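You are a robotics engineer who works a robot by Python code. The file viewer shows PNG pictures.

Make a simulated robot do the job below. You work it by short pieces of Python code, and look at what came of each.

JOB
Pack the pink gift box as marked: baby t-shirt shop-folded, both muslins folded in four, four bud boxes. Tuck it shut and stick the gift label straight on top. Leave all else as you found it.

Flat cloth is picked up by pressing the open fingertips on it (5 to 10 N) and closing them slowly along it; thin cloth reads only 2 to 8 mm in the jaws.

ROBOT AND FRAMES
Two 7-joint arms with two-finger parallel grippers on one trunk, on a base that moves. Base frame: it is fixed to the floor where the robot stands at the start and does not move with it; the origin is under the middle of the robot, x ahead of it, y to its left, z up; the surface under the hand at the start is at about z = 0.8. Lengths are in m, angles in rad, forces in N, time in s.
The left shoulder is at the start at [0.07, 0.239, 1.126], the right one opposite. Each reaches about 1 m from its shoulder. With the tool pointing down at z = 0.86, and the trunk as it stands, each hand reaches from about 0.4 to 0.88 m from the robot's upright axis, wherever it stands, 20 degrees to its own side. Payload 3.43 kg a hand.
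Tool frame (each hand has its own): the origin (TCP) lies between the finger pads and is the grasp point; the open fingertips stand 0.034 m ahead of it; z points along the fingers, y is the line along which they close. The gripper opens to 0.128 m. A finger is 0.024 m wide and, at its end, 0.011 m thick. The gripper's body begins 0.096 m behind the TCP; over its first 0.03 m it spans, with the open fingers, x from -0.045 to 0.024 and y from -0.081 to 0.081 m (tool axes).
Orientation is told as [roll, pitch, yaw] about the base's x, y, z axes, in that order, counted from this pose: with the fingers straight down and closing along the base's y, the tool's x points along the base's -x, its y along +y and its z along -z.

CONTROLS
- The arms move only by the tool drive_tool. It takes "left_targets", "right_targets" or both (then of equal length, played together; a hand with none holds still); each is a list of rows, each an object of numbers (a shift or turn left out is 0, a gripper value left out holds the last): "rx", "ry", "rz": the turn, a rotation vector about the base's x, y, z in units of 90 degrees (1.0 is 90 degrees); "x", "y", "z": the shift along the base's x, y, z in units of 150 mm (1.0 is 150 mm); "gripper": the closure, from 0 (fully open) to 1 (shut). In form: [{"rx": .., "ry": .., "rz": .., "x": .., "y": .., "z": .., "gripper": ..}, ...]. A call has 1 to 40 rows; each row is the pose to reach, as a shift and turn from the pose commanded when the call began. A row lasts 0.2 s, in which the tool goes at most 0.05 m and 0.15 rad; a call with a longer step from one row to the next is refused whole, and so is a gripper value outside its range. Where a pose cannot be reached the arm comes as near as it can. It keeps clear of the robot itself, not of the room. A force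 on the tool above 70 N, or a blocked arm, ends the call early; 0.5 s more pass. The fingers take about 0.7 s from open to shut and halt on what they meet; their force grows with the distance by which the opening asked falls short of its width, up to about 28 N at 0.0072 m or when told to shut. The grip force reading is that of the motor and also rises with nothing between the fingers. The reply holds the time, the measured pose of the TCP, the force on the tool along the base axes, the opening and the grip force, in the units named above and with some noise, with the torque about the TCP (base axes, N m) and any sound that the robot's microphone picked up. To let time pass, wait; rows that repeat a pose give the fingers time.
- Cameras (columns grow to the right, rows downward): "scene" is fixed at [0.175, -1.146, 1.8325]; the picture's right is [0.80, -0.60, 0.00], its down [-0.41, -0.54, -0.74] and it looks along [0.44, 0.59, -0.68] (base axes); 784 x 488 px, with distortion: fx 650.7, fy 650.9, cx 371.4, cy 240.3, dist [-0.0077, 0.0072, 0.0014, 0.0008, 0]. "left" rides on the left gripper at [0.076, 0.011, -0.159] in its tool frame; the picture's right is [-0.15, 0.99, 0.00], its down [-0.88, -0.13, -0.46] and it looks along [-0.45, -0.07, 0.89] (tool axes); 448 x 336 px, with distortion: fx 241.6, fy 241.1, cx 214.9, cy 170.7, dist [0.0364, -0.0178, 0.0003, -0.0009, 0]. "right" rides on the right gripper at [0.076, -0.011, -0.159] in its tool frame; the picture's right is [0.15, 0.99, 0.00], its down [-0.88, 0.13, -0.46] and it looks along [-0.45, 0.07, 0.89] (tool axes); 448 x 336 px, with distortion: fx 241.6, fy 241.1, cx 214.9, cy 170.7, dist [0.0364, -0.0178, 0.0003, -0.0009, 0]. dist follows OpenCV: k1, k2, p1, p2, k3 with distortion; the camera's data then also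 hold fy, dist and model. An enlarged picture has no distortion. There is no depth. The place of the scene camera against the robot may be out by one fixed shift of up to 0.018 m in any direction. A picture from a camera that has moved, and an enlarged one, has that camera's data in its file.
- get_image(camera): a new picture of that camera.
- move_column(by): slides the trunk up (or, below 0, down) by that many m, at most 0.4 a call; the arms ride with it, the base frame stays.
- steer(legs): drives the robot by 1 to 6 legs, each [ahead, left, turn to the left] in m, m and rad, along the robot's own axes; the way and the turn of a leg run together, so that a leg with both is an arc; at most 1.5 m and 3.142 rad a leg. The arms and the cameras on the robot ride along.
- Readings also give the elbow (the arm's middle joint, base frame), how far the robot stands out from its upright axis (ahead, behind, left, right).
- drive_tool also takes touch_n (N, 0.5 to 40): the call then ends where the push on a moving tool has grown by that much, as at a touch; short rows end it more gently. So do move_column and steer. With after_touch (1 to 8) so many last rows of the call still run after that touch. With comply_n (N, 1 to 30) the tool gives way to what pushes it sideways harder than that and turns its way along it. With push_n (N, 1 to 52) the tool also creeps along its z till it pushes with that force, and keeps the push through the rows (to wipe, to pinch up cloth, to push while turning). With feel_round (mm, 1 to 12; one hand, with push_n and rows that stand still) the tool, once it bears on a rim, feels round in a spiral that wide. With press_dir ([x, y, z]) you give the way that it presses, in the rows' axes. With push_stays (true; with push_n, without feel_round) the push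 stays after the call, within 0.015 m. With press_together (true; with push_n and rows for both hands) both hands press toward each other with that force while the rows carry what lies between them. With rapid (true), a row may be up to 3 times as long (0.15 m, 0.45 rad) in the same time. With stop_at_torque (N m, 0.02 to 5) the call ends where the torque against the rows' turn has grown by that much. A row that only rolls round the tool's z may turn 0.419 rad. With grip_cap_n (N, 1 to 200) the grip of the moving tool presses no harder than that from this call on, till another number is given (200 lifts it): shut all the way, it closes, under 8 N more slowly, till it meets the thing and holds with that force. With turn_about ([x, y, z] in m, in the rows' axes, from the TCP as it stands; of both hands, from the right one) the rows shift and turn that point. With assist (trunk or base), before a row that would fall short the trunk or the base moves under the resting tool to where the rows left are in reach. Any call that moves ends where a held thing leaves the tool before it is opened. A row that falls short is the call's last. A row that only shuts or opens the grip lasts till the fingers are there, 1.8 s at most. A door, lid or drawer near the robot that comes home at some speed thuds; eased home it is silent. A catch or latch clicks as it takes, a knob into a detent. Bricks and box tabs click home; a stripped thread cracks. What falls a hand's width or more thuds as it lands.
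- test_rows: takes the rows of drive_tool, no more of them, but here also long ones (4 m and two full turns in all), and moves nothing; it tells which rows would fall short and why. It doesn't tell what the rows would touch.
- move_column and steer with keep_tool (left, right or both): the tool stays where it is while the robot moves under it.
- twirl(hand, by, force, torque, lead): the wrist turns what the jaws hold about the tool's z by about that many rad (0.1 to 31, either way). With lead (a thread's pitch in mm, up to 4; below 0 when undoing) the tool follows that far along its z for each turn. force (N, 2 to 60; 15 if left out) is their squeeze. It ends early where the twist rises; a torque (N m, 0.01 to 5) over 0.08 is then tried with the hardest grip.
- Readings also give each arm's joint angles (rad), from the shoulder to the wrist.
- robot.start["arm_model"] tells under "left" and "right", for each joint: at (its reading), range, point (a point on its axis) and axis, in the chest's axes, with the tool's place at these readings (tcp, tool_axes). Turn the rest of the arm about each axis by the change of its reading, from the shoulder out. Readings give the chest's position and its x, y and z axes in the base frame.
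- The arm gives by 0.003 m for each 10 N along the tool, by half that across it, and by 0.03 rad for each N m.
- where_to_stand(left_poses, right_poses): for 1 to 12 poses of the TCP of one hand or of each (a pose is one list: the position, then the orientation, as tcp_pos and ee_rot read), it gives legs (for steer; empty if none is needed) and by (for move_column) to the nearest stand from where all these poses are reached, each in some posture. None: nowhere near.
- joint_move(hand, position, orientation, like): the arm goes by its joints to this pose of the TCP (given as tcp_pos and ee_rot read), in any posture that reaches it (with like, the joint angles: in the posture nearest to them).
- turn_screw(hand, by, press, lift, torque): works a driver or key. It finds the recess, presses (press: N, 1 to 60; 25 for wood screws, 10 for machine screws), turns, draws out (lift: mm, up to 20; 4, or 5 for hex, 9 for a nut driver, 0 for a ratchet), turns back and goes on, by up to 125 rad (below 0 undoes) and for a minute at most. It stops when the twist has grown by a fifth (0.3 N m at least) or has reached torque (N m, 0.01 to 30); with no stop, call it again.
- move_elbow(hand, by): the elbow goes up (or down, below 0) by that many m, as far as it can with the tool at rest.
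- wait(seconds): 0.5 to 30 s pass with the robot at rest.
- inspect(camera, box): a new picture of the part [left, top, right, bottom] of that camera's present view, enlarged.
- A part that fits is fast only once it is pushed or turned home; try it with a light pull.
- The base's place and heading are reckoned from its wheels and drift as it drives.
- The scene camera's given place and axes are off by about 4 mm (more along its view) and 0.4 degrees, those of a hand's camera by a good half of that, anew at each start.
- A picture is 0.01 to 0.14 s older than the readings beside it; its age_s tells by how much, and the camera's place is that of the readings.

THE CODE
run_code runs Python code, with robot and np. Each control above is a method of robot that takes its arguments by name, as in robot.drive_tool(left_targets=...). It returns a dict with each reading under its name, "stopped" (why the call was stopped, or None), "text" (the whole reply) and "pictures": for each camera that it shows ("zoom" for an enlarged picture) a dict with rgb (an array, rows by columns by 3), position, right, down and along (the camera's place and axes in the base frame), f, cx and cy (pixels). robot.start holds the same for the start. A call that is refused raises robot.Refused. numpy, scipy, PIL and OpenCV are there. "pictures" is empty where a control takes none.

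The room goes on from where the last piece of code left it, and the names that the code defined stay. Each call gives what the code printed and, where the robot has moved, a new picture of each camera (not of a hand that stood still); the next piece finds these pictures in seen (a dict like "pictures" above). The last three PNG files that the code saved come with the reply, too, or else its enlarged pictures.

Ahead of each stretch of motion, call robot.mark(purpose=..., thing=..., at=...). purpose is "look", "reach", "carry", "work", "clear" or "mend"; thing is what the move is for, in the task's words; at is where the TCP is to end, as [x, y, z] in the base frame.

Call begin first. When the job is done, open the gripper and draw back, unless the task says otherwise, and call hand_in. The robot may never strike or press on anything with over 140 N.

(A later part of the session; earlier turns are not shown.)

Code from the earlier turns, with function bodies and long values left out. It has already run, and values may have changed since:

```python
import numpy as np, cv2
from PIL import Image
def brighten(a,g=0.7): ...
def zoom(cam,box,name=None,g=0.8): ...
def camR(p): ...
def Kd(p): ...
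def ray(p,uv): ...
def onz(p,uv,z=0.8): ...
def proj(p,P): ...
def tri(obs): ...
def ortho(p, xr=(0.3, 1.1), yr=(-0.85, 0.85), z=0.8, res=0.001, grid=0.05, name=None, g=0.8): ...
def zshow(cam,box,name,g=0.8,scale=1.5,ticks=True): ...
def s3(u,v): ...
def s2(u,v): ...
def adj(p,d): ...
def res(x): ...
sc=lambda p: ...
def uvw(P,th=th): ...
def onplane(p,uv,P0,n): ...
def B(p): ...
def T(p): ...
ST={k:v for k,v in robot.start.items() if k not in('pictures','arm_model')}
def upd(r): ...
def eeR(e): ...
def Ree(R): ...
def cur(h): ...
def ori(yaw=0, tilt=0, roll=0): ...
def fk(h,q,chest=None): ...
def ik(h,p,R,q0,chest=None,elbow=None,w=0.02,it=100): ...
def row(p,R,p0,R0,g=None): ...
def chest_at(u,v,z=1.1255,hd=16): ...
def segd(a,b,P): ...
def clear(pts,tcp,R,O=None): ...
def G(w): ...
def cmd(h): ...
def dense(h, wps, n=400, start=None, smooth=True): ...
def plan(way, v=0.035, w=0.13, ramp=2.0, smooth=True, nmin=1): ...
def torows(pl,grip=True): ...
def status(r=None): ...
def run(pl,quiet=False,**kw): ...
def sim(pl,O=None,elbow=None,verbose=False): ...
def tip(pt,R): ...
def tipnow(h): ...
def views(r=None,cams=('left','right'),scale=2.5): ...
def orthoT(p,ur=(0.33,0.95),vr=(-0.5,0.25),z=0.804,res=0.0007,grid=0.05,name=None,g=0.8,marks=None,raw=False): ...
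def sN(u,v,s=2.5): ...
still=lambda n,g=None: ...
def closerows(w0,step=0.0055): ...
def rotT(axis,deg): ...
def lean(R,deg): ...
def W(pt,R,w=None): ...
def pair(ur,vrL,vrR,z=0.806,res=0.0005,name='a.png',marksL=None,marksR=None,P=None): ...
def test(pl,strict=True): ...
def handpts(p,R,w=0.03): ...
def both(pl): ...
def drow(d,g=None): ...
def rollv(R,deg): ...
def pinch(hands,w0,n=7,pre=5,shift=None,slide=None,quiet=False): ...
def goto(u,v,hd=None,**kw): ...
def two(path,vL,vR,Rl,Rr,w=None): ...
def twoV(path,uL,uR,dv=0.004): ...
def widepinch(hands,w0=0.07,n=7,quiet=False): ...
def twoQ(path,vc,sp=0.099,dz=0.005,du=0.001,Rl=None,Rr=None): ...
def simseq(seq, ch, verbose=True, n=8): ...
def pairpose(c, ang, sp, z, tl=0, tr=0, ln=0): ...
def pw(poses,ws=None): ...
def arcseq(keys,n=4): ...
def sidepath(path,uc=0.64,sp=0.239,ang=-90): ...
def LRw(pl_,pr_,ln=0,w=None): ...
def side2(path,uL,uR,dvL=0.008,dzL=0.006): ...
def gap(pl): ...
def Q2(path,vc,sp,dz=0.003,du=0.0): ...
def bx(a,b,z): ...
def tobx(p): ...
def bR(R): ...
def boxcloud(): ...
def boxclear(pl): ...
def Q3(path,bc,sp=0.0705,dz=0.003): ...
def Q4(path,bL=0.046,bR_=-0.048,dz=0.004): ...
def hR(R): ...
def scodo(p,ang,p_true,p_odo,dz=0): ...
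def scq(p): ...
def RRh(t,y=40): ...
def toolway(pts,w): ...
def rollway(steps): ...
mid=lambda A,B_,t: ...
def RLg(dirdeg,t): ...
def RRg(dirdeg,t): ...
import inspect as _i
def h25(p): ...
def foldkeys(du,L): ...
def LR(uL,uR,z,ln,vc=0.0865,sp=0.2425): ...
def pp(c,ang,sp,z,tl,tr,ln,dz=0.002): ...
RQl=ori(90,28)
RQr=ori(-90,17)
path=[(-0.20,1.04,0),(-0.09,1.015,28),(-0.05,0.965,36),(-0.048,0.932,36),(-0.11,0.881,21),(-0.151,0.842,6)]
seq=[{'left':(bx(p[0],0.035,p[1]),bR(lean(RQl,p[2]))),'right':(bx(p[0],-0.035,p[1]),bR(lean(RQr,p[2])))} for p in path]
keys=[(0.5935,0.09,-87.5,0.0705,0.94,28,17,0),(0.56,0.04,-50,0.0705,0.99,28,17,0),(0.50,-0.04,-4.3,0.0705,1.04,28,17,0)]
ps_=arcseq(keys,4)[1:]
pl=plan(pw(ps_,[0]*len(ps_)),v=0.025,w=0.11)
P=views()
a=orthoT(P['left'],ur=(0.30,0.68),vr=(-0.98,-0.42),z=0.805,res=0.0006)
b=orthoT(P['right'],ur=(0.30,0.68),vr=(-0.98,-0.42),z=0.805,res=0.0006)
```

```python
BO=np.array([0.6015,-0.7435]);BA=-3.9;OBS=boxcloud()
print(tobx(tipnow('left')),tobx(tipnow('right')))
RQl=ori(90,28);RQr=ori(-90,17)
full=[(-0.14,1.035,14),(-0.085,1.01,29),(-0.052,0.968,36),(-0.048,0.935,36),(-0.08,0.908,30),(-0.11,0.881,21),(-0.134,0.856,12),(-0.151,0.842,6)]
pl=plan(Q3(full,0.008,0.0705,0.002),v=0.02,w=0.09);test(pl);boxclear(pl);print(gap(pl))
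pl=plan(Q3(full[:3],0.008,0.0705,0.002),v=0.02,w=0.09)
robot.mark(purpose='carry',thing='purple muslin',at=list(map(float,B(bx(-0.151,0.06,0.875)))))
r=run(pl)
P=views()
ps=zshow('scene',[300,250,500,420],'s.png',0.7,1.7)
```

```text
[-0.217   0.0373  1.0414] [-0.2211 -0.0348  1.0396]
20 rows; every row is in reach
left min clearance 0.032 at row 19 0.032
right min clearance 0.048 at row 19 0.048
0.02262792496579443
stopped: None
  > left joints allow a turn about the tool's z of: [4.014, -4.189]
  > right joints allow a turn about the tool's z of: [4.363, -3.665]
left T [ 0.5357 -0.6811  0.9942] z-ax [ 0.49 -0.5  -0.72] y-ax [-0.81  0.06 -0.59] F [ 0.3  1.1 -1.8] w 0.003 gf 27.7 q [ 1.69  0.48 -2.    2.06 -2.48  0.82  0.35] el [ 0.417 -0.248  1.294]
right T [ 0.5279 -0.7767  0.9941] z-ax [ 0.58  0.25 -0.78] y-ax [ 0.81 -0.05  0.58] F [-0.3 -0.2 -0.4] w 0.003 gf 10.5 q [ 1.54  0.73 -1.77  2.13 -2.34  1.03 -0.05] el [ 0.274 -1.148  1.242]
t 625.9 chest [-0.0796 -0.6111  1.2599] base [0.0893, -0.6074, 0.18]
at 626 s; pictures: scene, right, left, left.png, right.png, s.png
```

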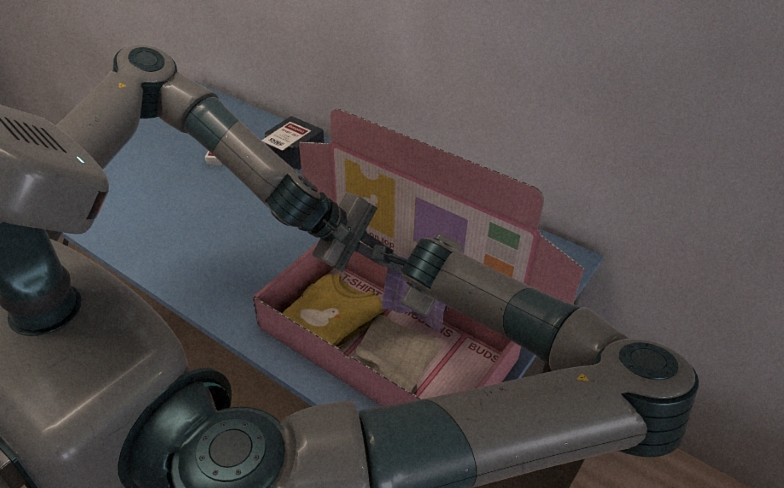

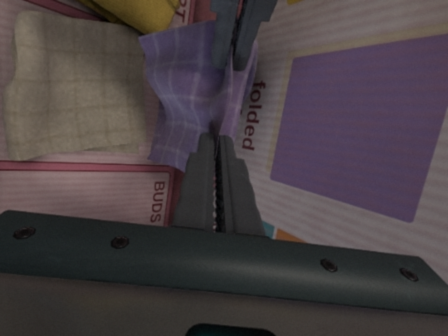

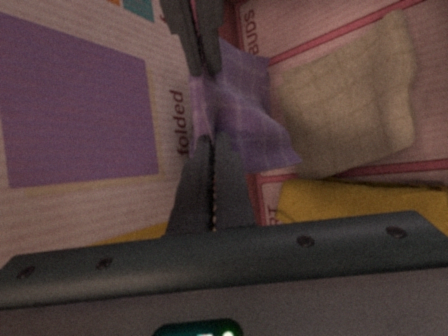

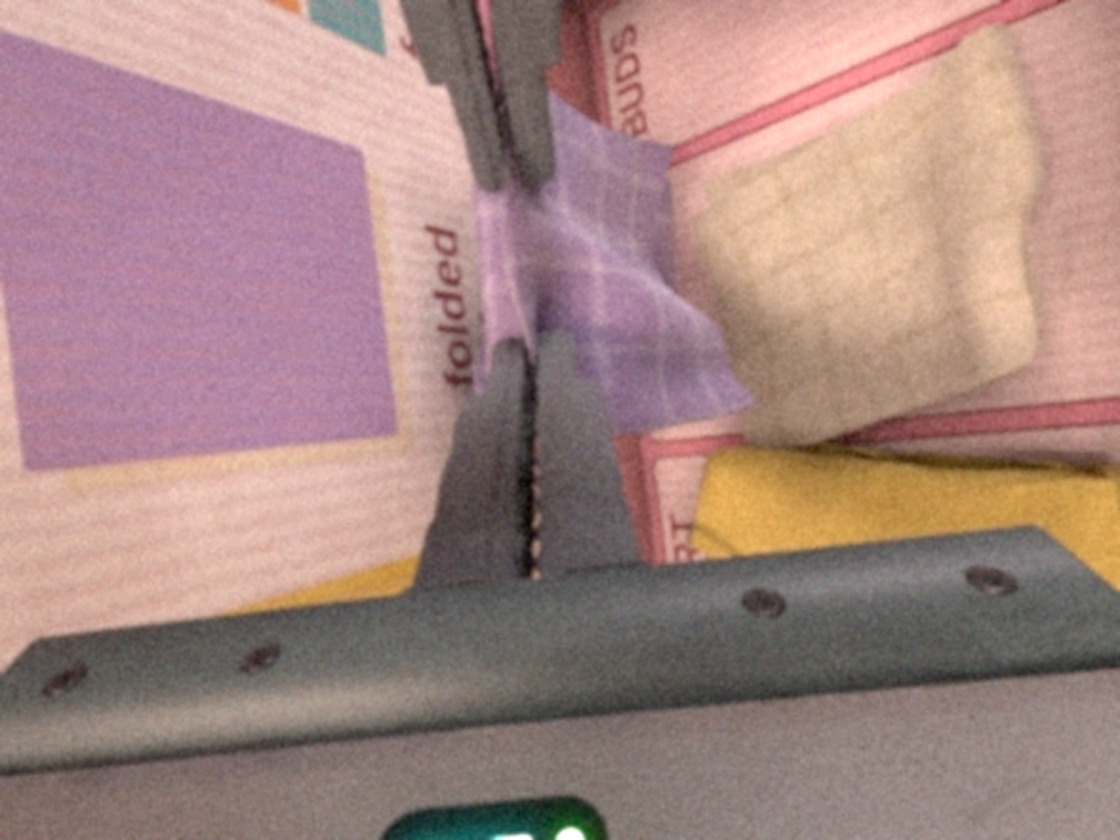

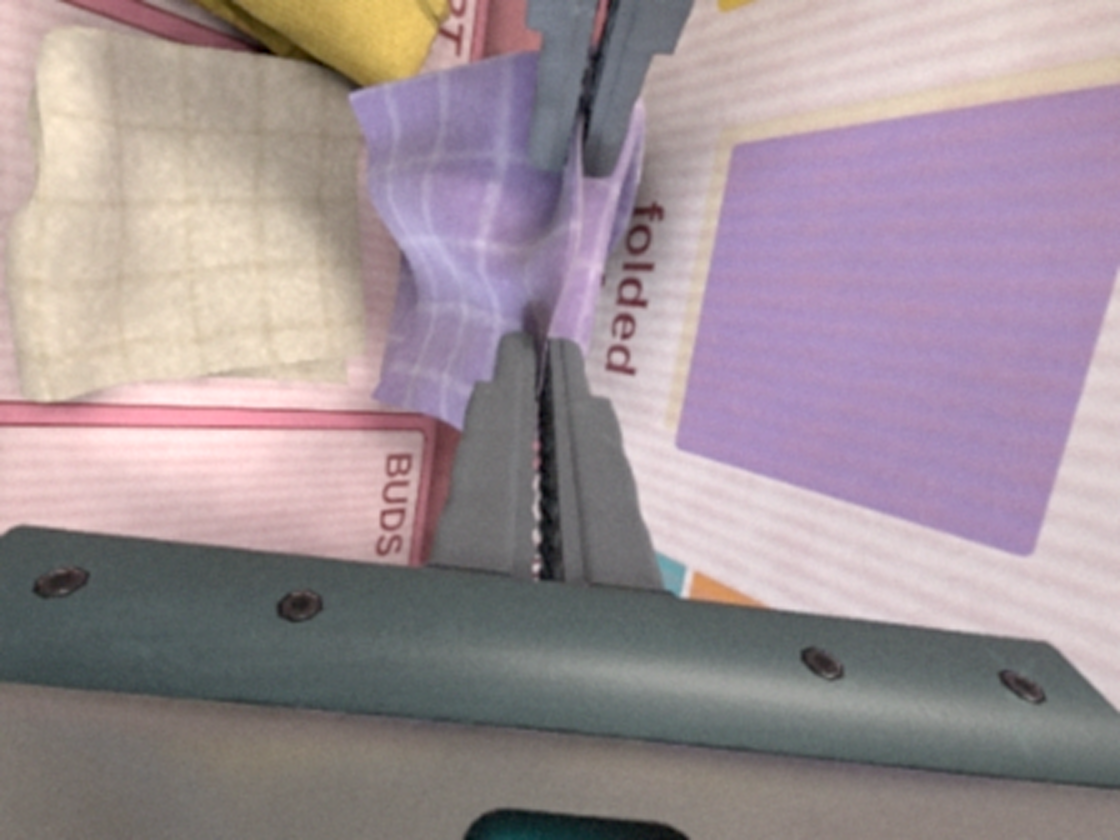

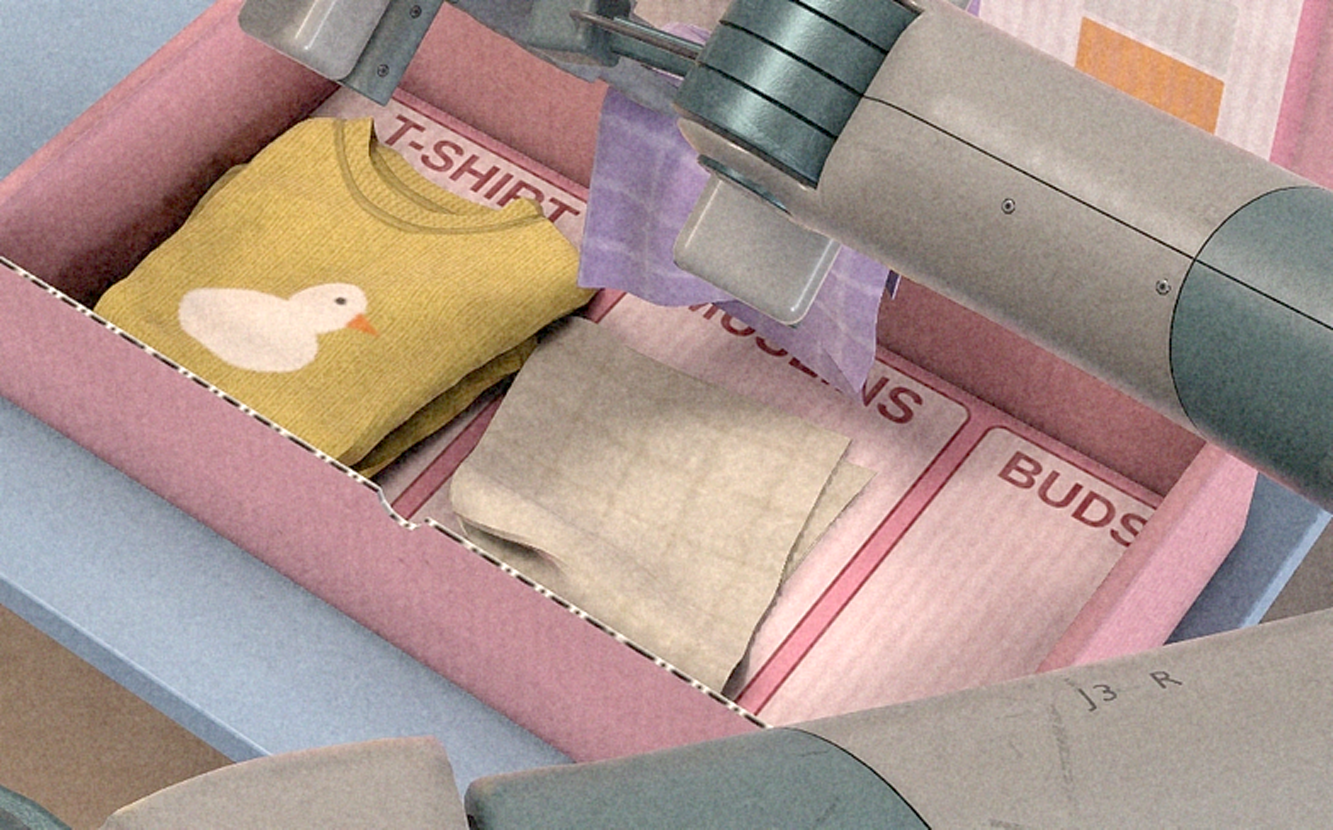

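```python
for nm,l_,r_ in [('fold-side',(752,403),(349,95)),('open-side',(672,150),(374,398))]:
    X,e=tri([(P['left'],h25(l_)),(P['right'],h25(r_))]);print(nm,tobx(T(X)),e)
for px in [(55,30),(25,398),(360,350),(347,380),(290,57)]:
    print(px,tobx(T(onz(P['right'],h25(px),0.812))))
print(tobx(tipnow('left')),tobx(tipnow('right')))
```

```text
fold-side [-0.0909  0.0619  0.878 ] [array([ 0.9, -0.1]), array([1. , 0.2])]
open-side [-0.0662 -0.0579  0.8693] [array([ 0.1, -0. ]), array([0.1, 0. ])]
(55, 30) [-0.1789  0.0673  0.812 ]
(25, 398) [-0.1876 -0.0731  0.812 ]
(360, 350) [-0.0513 -0.0415  0.812 ]
(347, 380) [-0.057  -0.0583  0.812 ]
(290, 57) [-0.0959  0.0882  0.812 ]
[-0.0522  0.0419  0.9699] [-0.0522 -0.0281  0.9677]
at 626 s; pictures: none, as the robot has not moved
```

```python
p1=[(-0.032,0.938,36),(-0.027,0.903,34),(-0.05,0.906,30),(-0.078,0.907,26),(-0.105,0.899,22)]
pl=plan(Q3(p1,0.008,0.0705,0.002),v=0.012,w=0.09);test(pl);boxclear(pl)
r=run(pl)
P=views()
ps=zshow('scene',[320,270,480,400],'s.png',0.7,1.7)
```

```text
15 rows; every row is in reach
left min clearance 0.025 at row 6 0.064
right min clearance 0.029 at row 6 0.076
stopped: None
  > left joints allow a turn about the tool's z of: [4.189, -4.014]
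  > right joints allow a turn about the tool's z of: [4.014, -3.491]
left T [ 0.4891 -0.6776  0.9292] z-ax [ 0.3  -0.49 -0.82] y-ax [-0.93  0.06 -0.37] F [ 0.9  0.7 -1.5] w 0.003 gf 27.8 q [ 1.65  0.45 -2.08  2.03 -2.32  0.71  0.34] el [ 0.421 -0.259  1.276]
right T [ 0.4816 -0.7738  0.9291] z-ax [ 0.37  0.27 -0.89] y-ax [ 0.93 -0.06  0.37] F [ 1.  -0.2 -0.3] w 0.003 gf 11.1 q [ 1.49  0.71 -1.83  2.1  -2.15  0.99 -0.09] el [ 0.276 -1.144  1.226]
t 629.8 chest [-0.0796 -0.6111  1.2612] base [0.0893, -0.6074, 0.18]
at 630 s; pictures: scene, right, left, left.png, right.png, s.png
```

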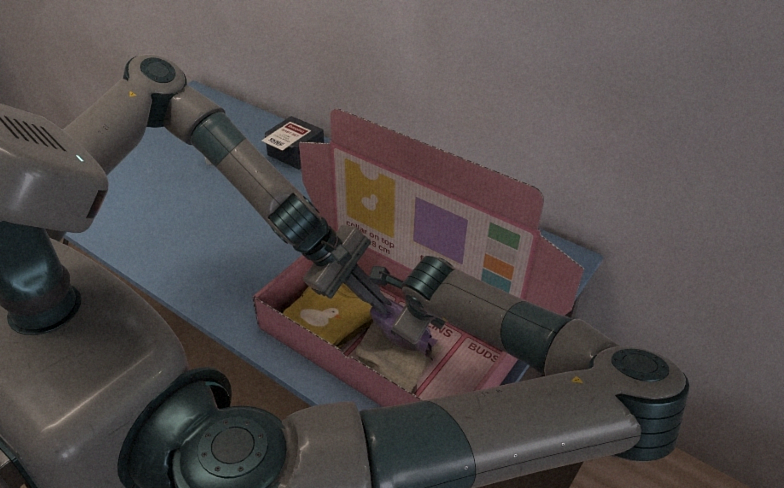

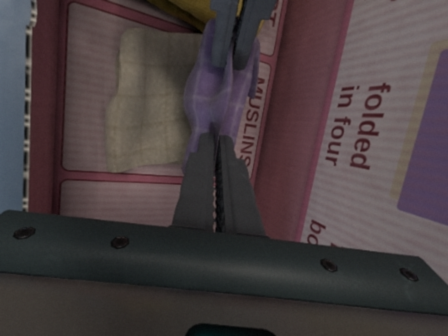

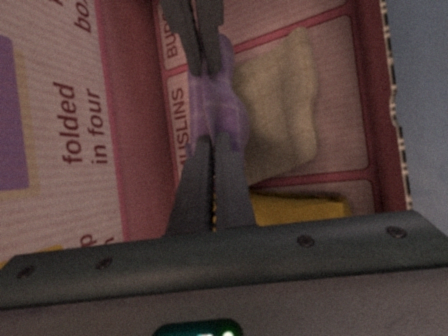

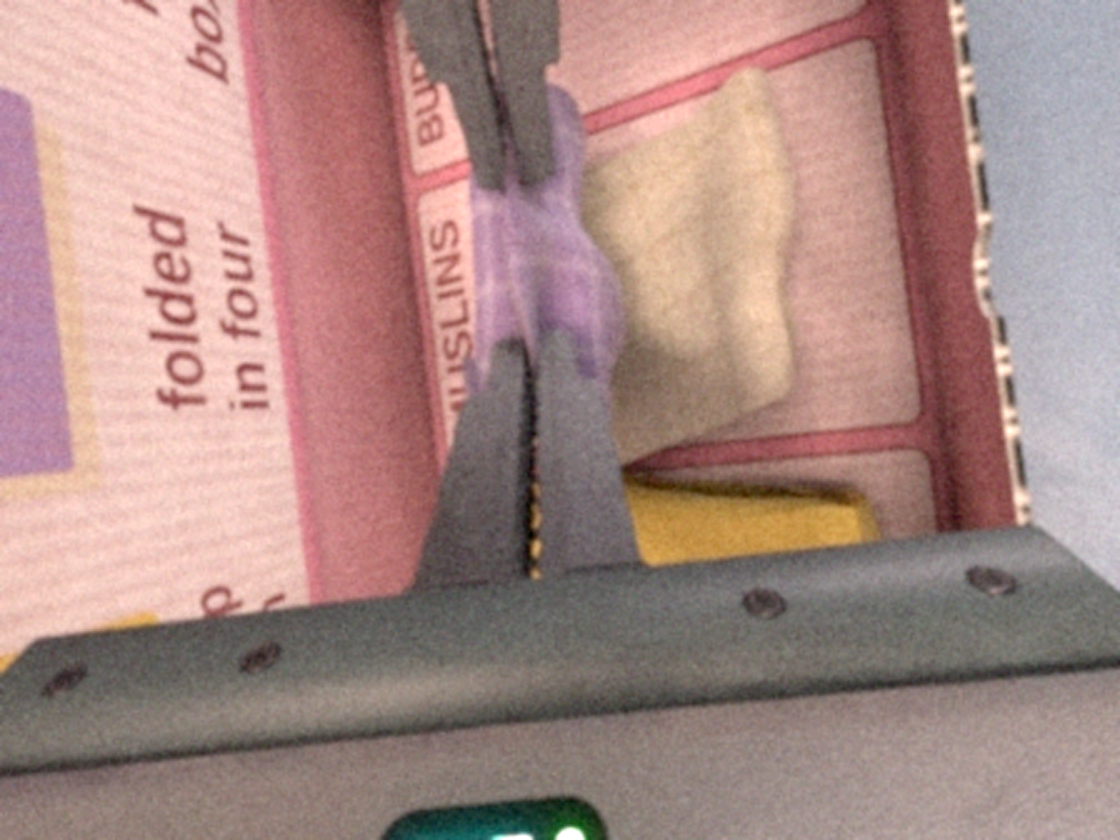

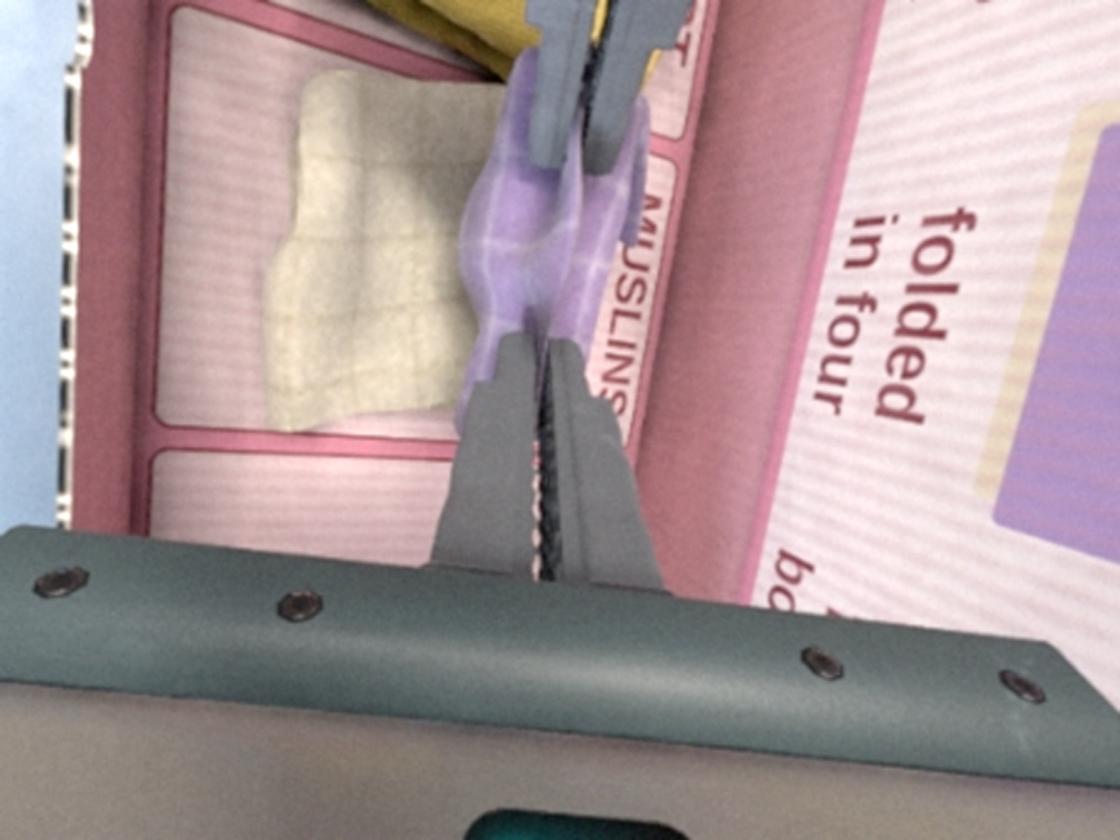

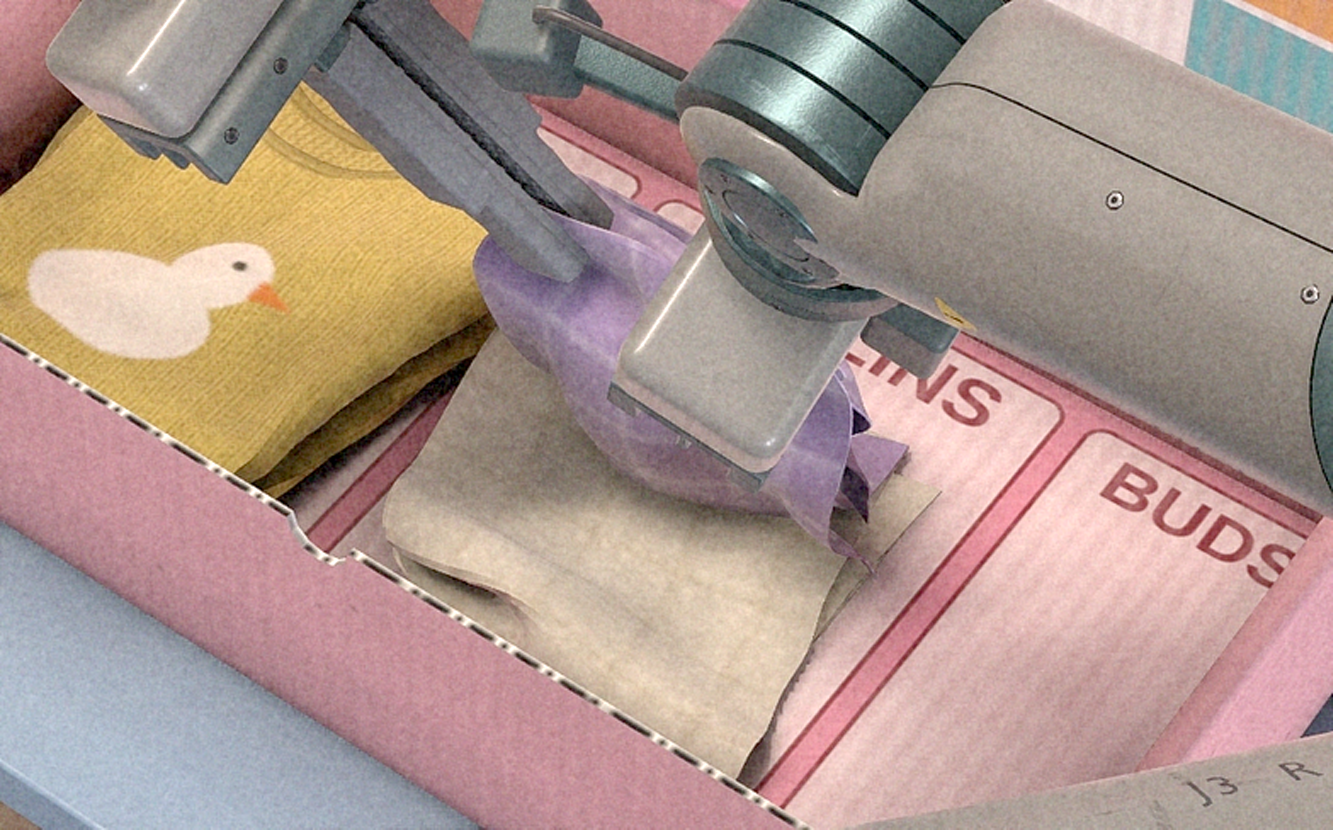

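```python
ps=zshow('scene',[385,315,450,365],'s.png',0.7,1.7)
pz=zshow('right',[160,0,290,190],'r.png',0.7,1.7)
pl_=zshow('left',[160,10,290,200],'l.png',0.7,1.7)
```

```text
at 630 s; pictures: s.png, r.png, l.png
```

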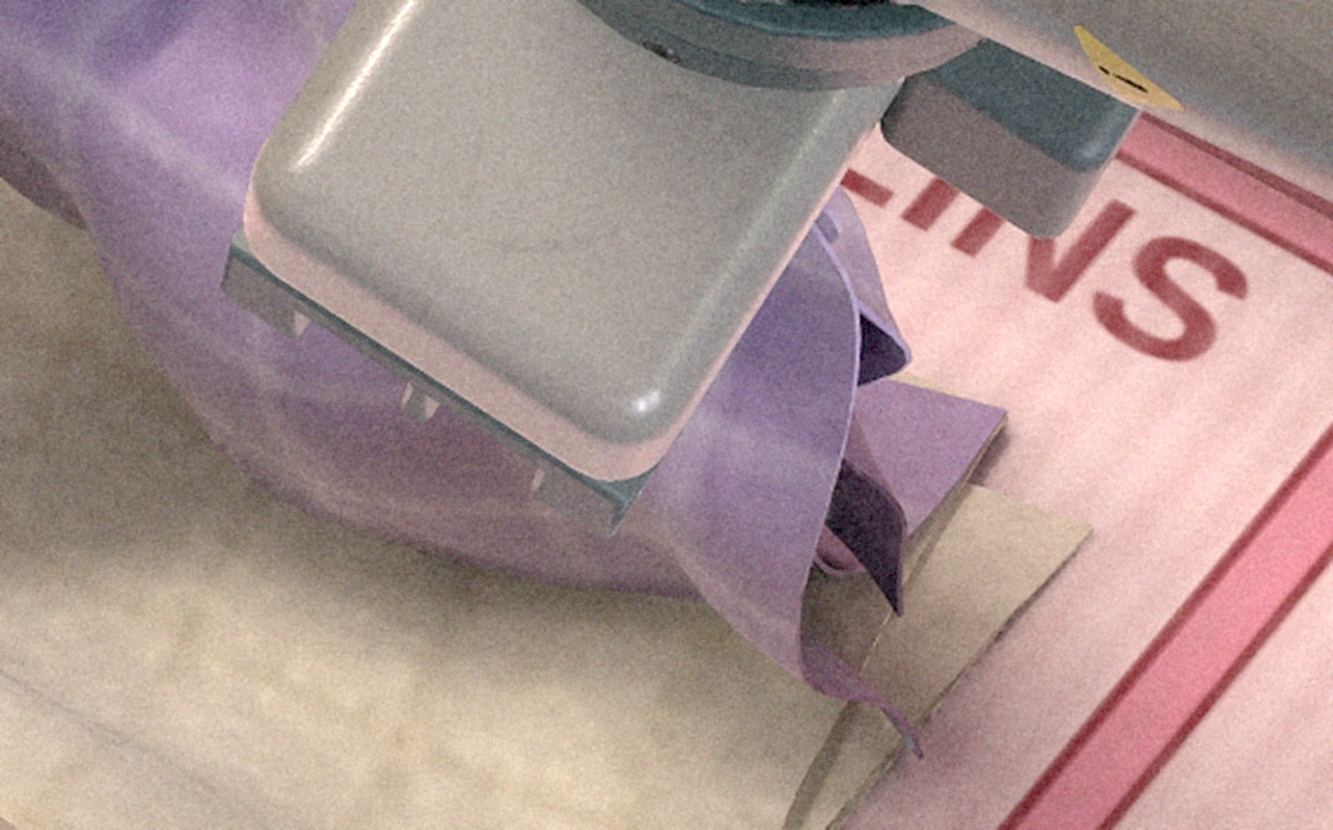

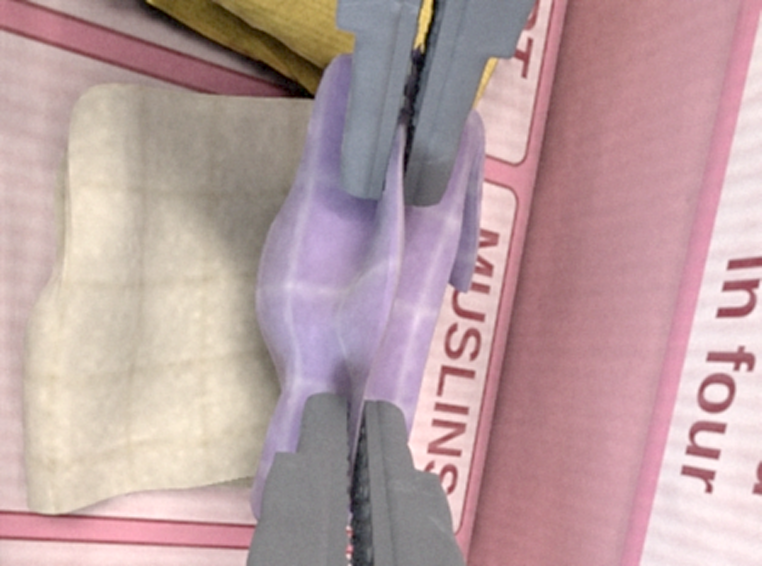

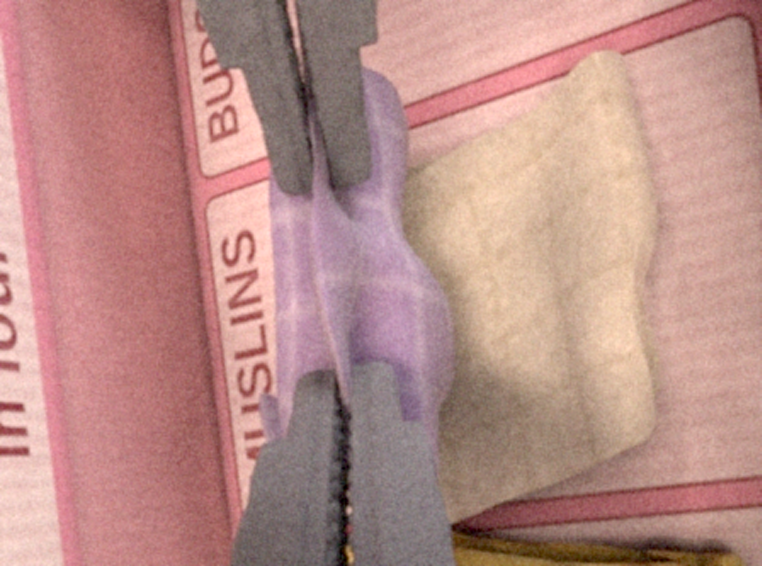

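```python
p2=[(-0.127,0.892,17),(-0.15,0.878,11),(-0.166,0.862,6)]
pl=plan(Q3(p2+[(-0.177,0.846,2)],0.008,0.0705,0.002),v=0.012,w=0.09);test(pl);boxclear(pl)
pl=plan(Q3(p2,0.008,0.0705,0.002),v=0.012,w=0.09)
r=run(pl)
P=views()
ps=zshow('scene',[320,290,460,400],'s.png',0.7,1.7)
```

```text
9 rows; every row is in reach
left min clearance 0.036 at row 8 0.036
right min clearance 0.036 at row 8 0.036
stopped: None
  > left joints allow a turn about the tool's z of: [3.84, -3.142]
  > right joints allow a turn about the tool's z of: [3.316, -2.967]
left T [ 0.4366 -0.6738  0.8942] z-ax [ 0.06 -0.48 -0.88] y-ax [-0.99  0.07 -0.1 ] F [ 0.8  0.4 -0.8] w 0.003 gf 27.8 q [ 1.66  0.41 -2.16  2.   -1.97  0.56  0.21] el [ 0.424 -0.273  1.28 ]
right T [ 0.4297 -0.7701  0.8945] z-ax [ 0.12  0.29 -0.95] y-ax [ 0.99 -0.07  0.1 ] F [ 0.7  0.1 -0.1] w 0.003 gf 11.2 q [ 1.48  0.69 -1.87  2.05 -1.85  0.98 -0.19] el [ 0.281 -1.139  1.221]
t 632.1 chest [-0.0797 -0.6112  1.2608] base [0.0893, -0.6074, 0.18]
at 632 s; pictures: scene, right, left, left.png, right.png, s.png
```

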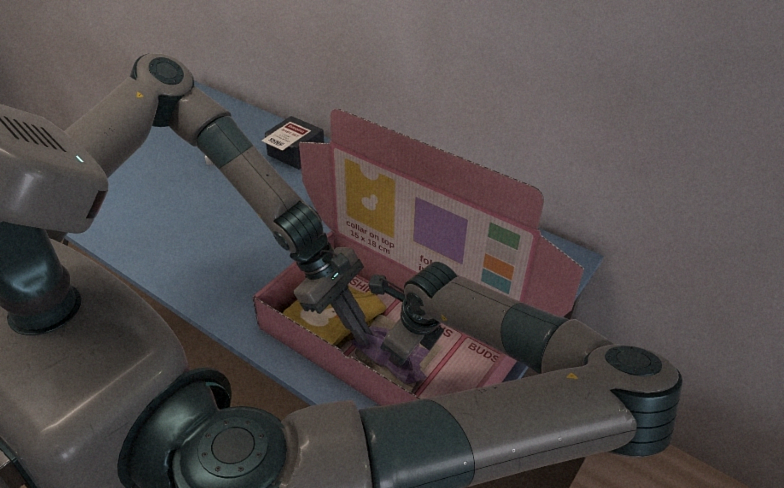

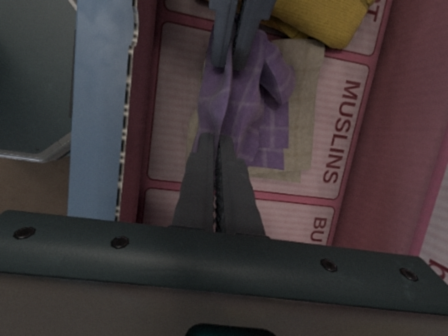

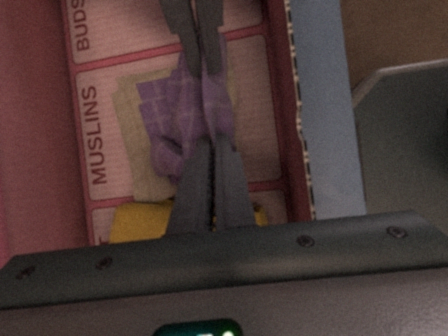

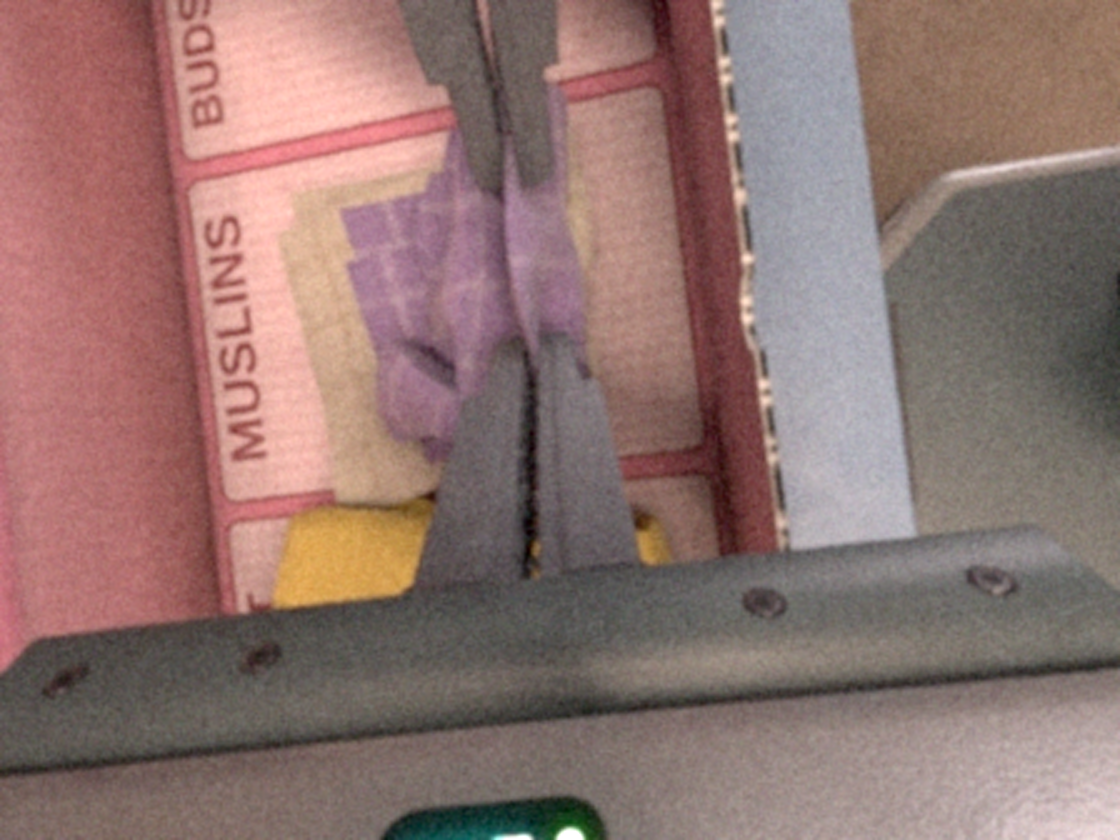

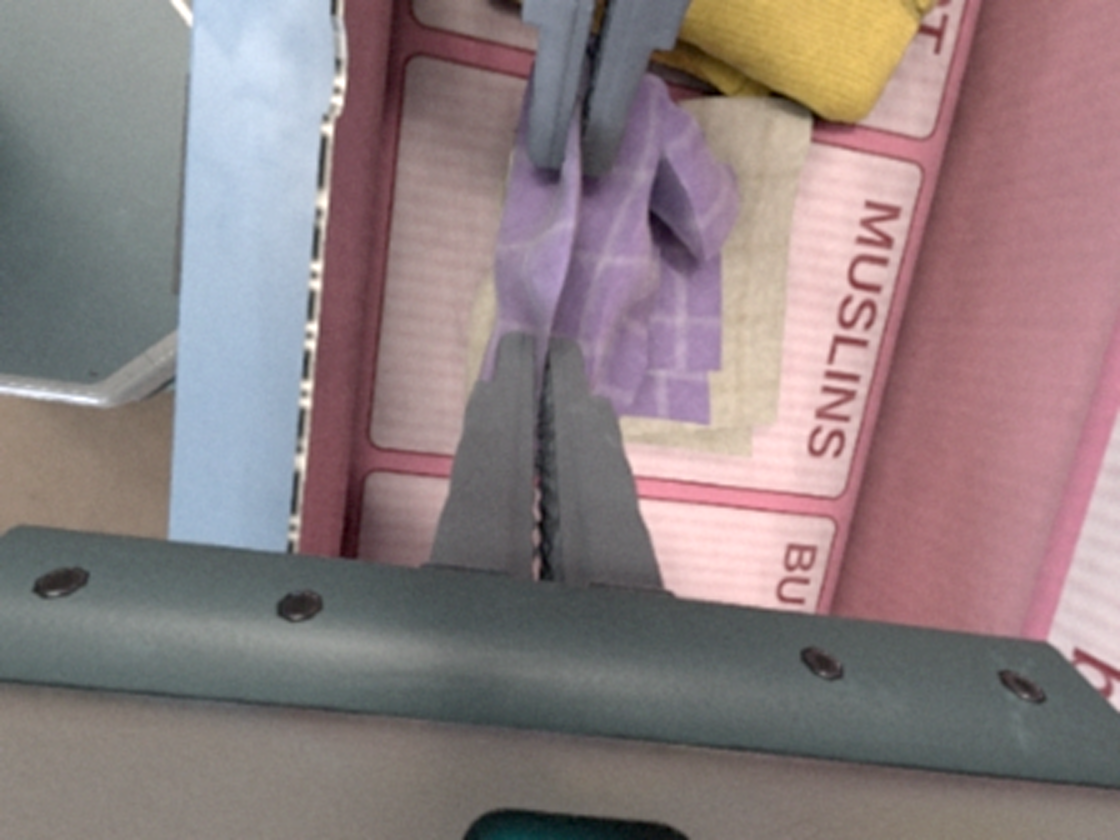

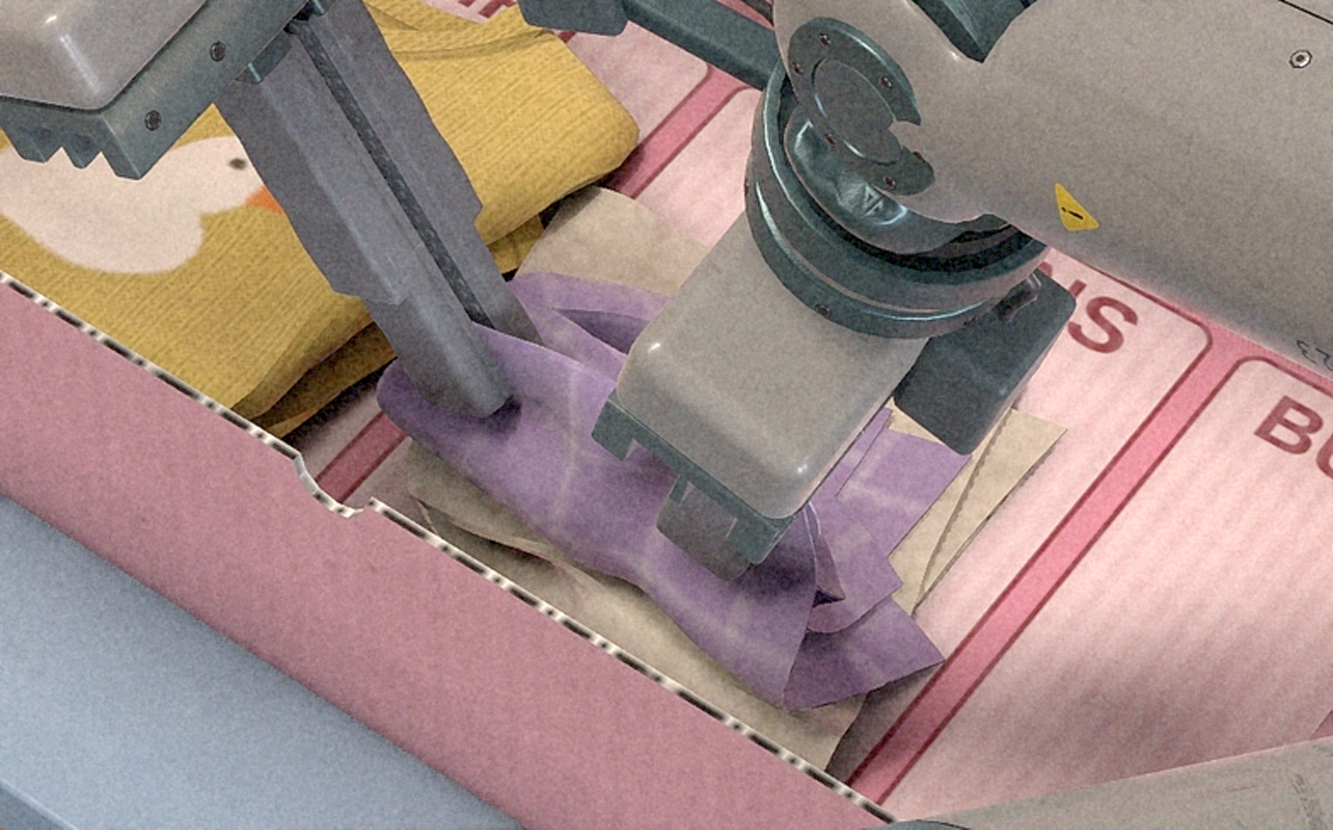

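```python
p3=[(-0.15,0.90,4),(-0.145,0.95,0),(-0.16,1.01,0)]
pl=plan(Q3(p3,0.008,0.0705,0.002),v=0.02,w=0.09);test(pl);boxclear(pl)
robot.mark(purpose='mend',thing='purple muslin',at=list(map(float,B(bx(-0.16,0.06,1.04)))))
r=run(pl)
pz=zshow('right',[140,0,330,190],'r.png',0.7,1.7)
pl_=zshow('left',[130,10,300,200],'l.png',0.7,1.7)
ps=zshow('scene',[320,240,460,370],'s.png',0.7,1.7)
```

```text
10 rows; every row is in reach
left min clearance 0.050 at row 0 0.09
right min clearance 0.052 at row 0 0.09
stopped: None
  > left joints allow a turn about the tool's z of: [2.793, -4.014]
  > right joints allow a turn about the tool's z of: [3.665, -2.618]
left T [ 0.4463 -0.6741  1.0417] z-ax [-0.03 -0.47 -0.88] y-ax [-1.    0.07  0.  ] F [ 1.   0.  -1.4] w 0.003 gf 27.8 q [ 1.91  0.46 -2.04  1.99 -1.33  0.69 -0.16] el [ 0.402 -0.252  1.378]
right T [ 0.4395 -0.7707  1.0426] z-ax [ 0.02  0.29 -0.96] y-ax [ 1.   -0.07 -0.  ] F [ 0.8  0.8 -0.5] w 0.003 gf 11.4 q [ 1.71  0.7  -1.73  2.02 -1.42  1.18 -0.32] el [ 0.28  -1.139  1.305]
t 634.7 chest [-0.0794 -0.6111  1.2616] base [0.0893, -0.6073, 0.18]
at 636 s; pictures: scene, right, left, r.png, l.png, s.png
```

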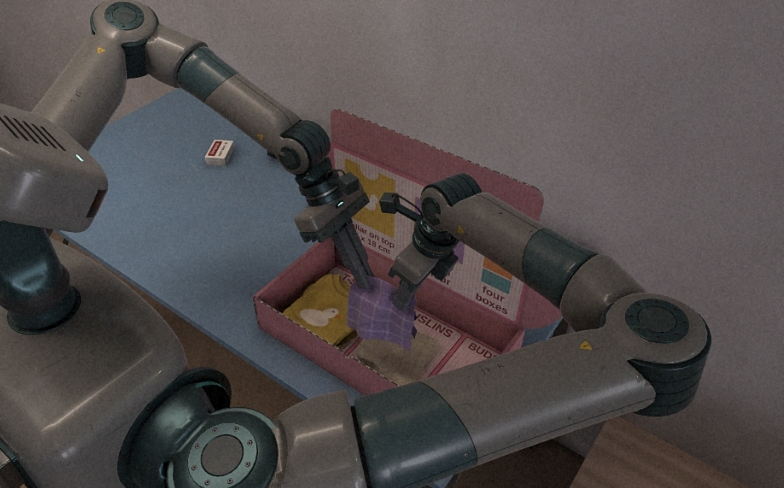

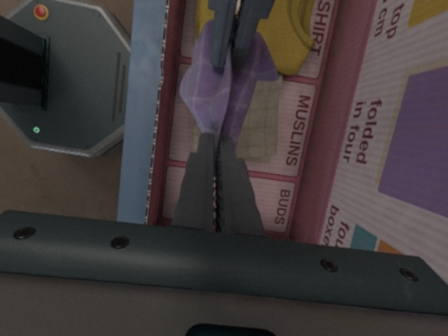

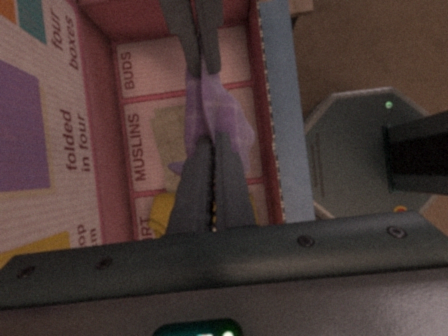

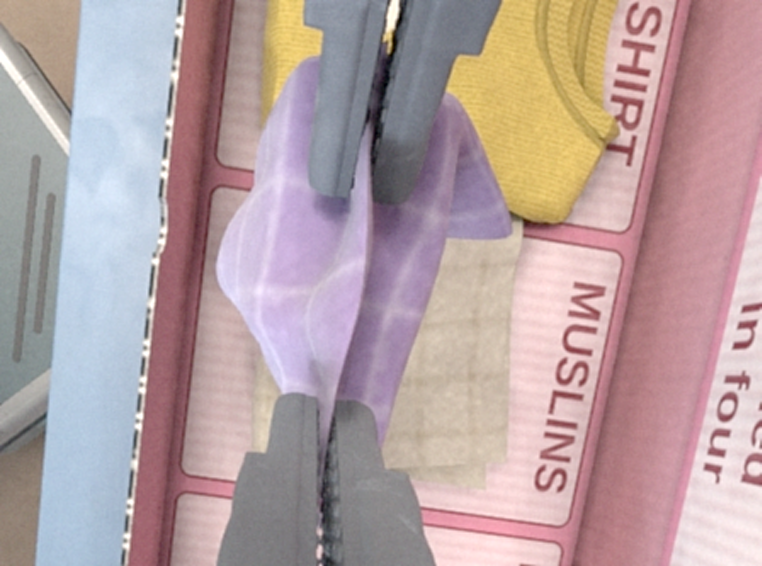

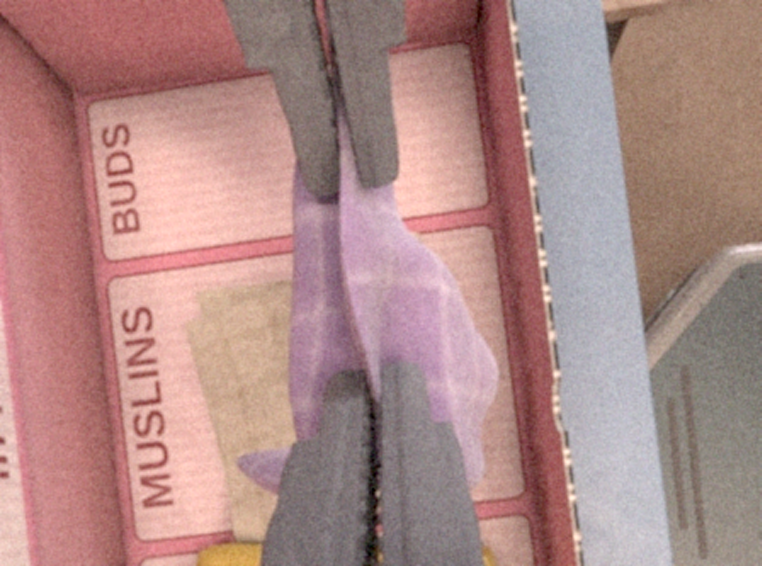

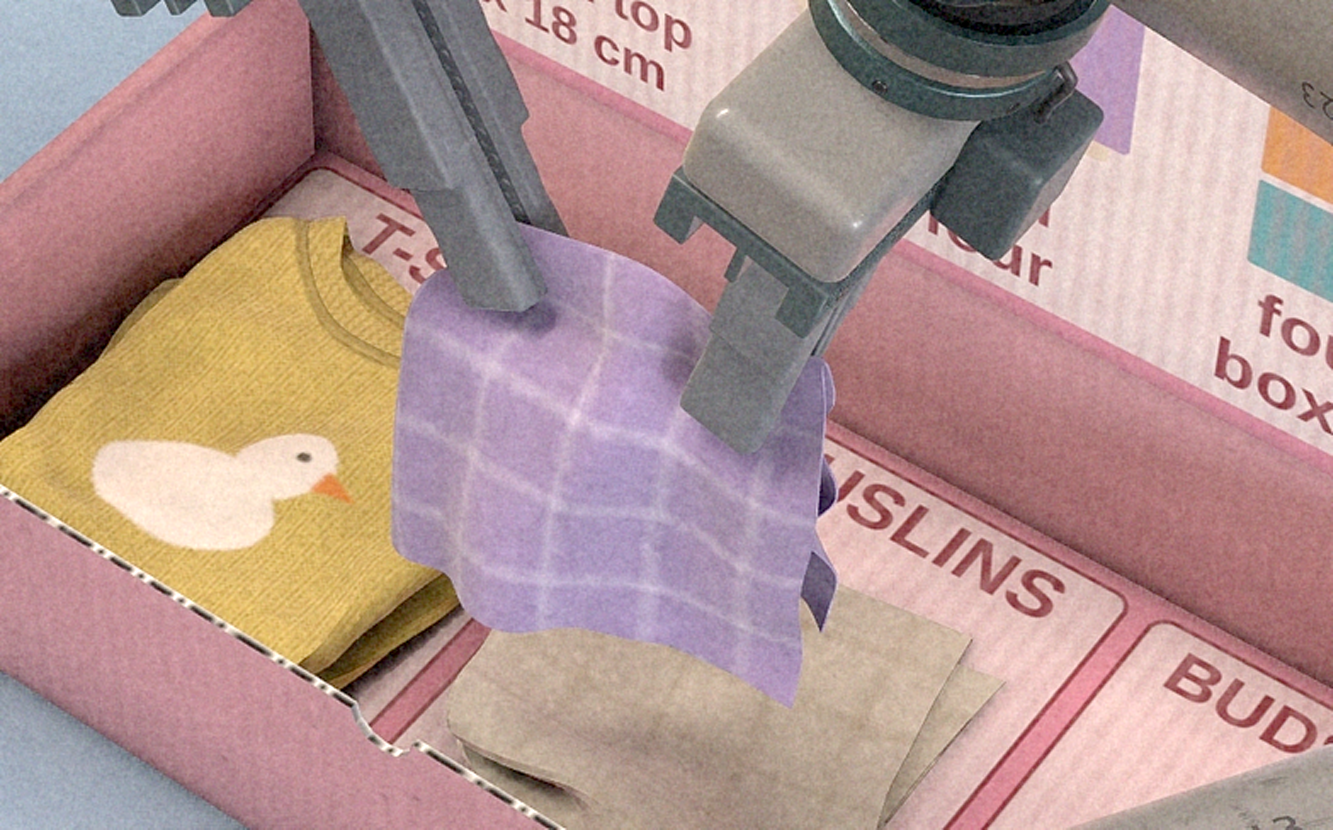

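```python
pl=plan({'left':[W(bx(-0.16,0.05,1.012),bR(ori(90,27)),0.035),W(bx(-0.16,0.058,1.005),bR(ori(90,26)),0.06)]},v=0.02,w=0.09);test(pl);print(gap(pl))
r=run(pl)
pz=zshow('right',[140,0,330,190],'r.png',0.7,1.7)
pl_=zshow('left',[130,10,300,200],'l.png',0.7,1.7)
ps=zshow('scene',[320,240,460,370],'s.png',0.7,1.7)
```

```text
4 rows; every row is in reach
0.02469300230302258
stopped: None
  > left joints allow a turn about the tool's z of: [2.793, -3.84]
left T [ 0.4465 -0.6608  1.0356] z-ax [-0.03 -0.44 -0.9 ] y-ax [-1.    0.07  0.  ] F [ 0.6 -0.5 -0.2] w 0.0603 gf 0.0 q [ 1.91  0.48 -2.05  2.   -1.34  0.71 -0.17] el [ 0.4   -0.247  1.379]
right T [ 0.4396 -0.7707  1.0425] z-ax [ 0.02  0.29 -0.96] y-ax [ 1.   -0.07 -0.  ] F [ 0.8  0.9 -0.6] w 0.003 gf 10.8 q [ 1.71  0.7  -1.73  2.02 -1.42  1.18 -0.32] el [ 0.28  -1.139  1.305]
t 636.7 chest [-0.0794 -0.6111  1.2616] base [0.0893, -0.6073, 0.18]
at 638 s; pictures: scene, left, r.png, l.png, s.png
```

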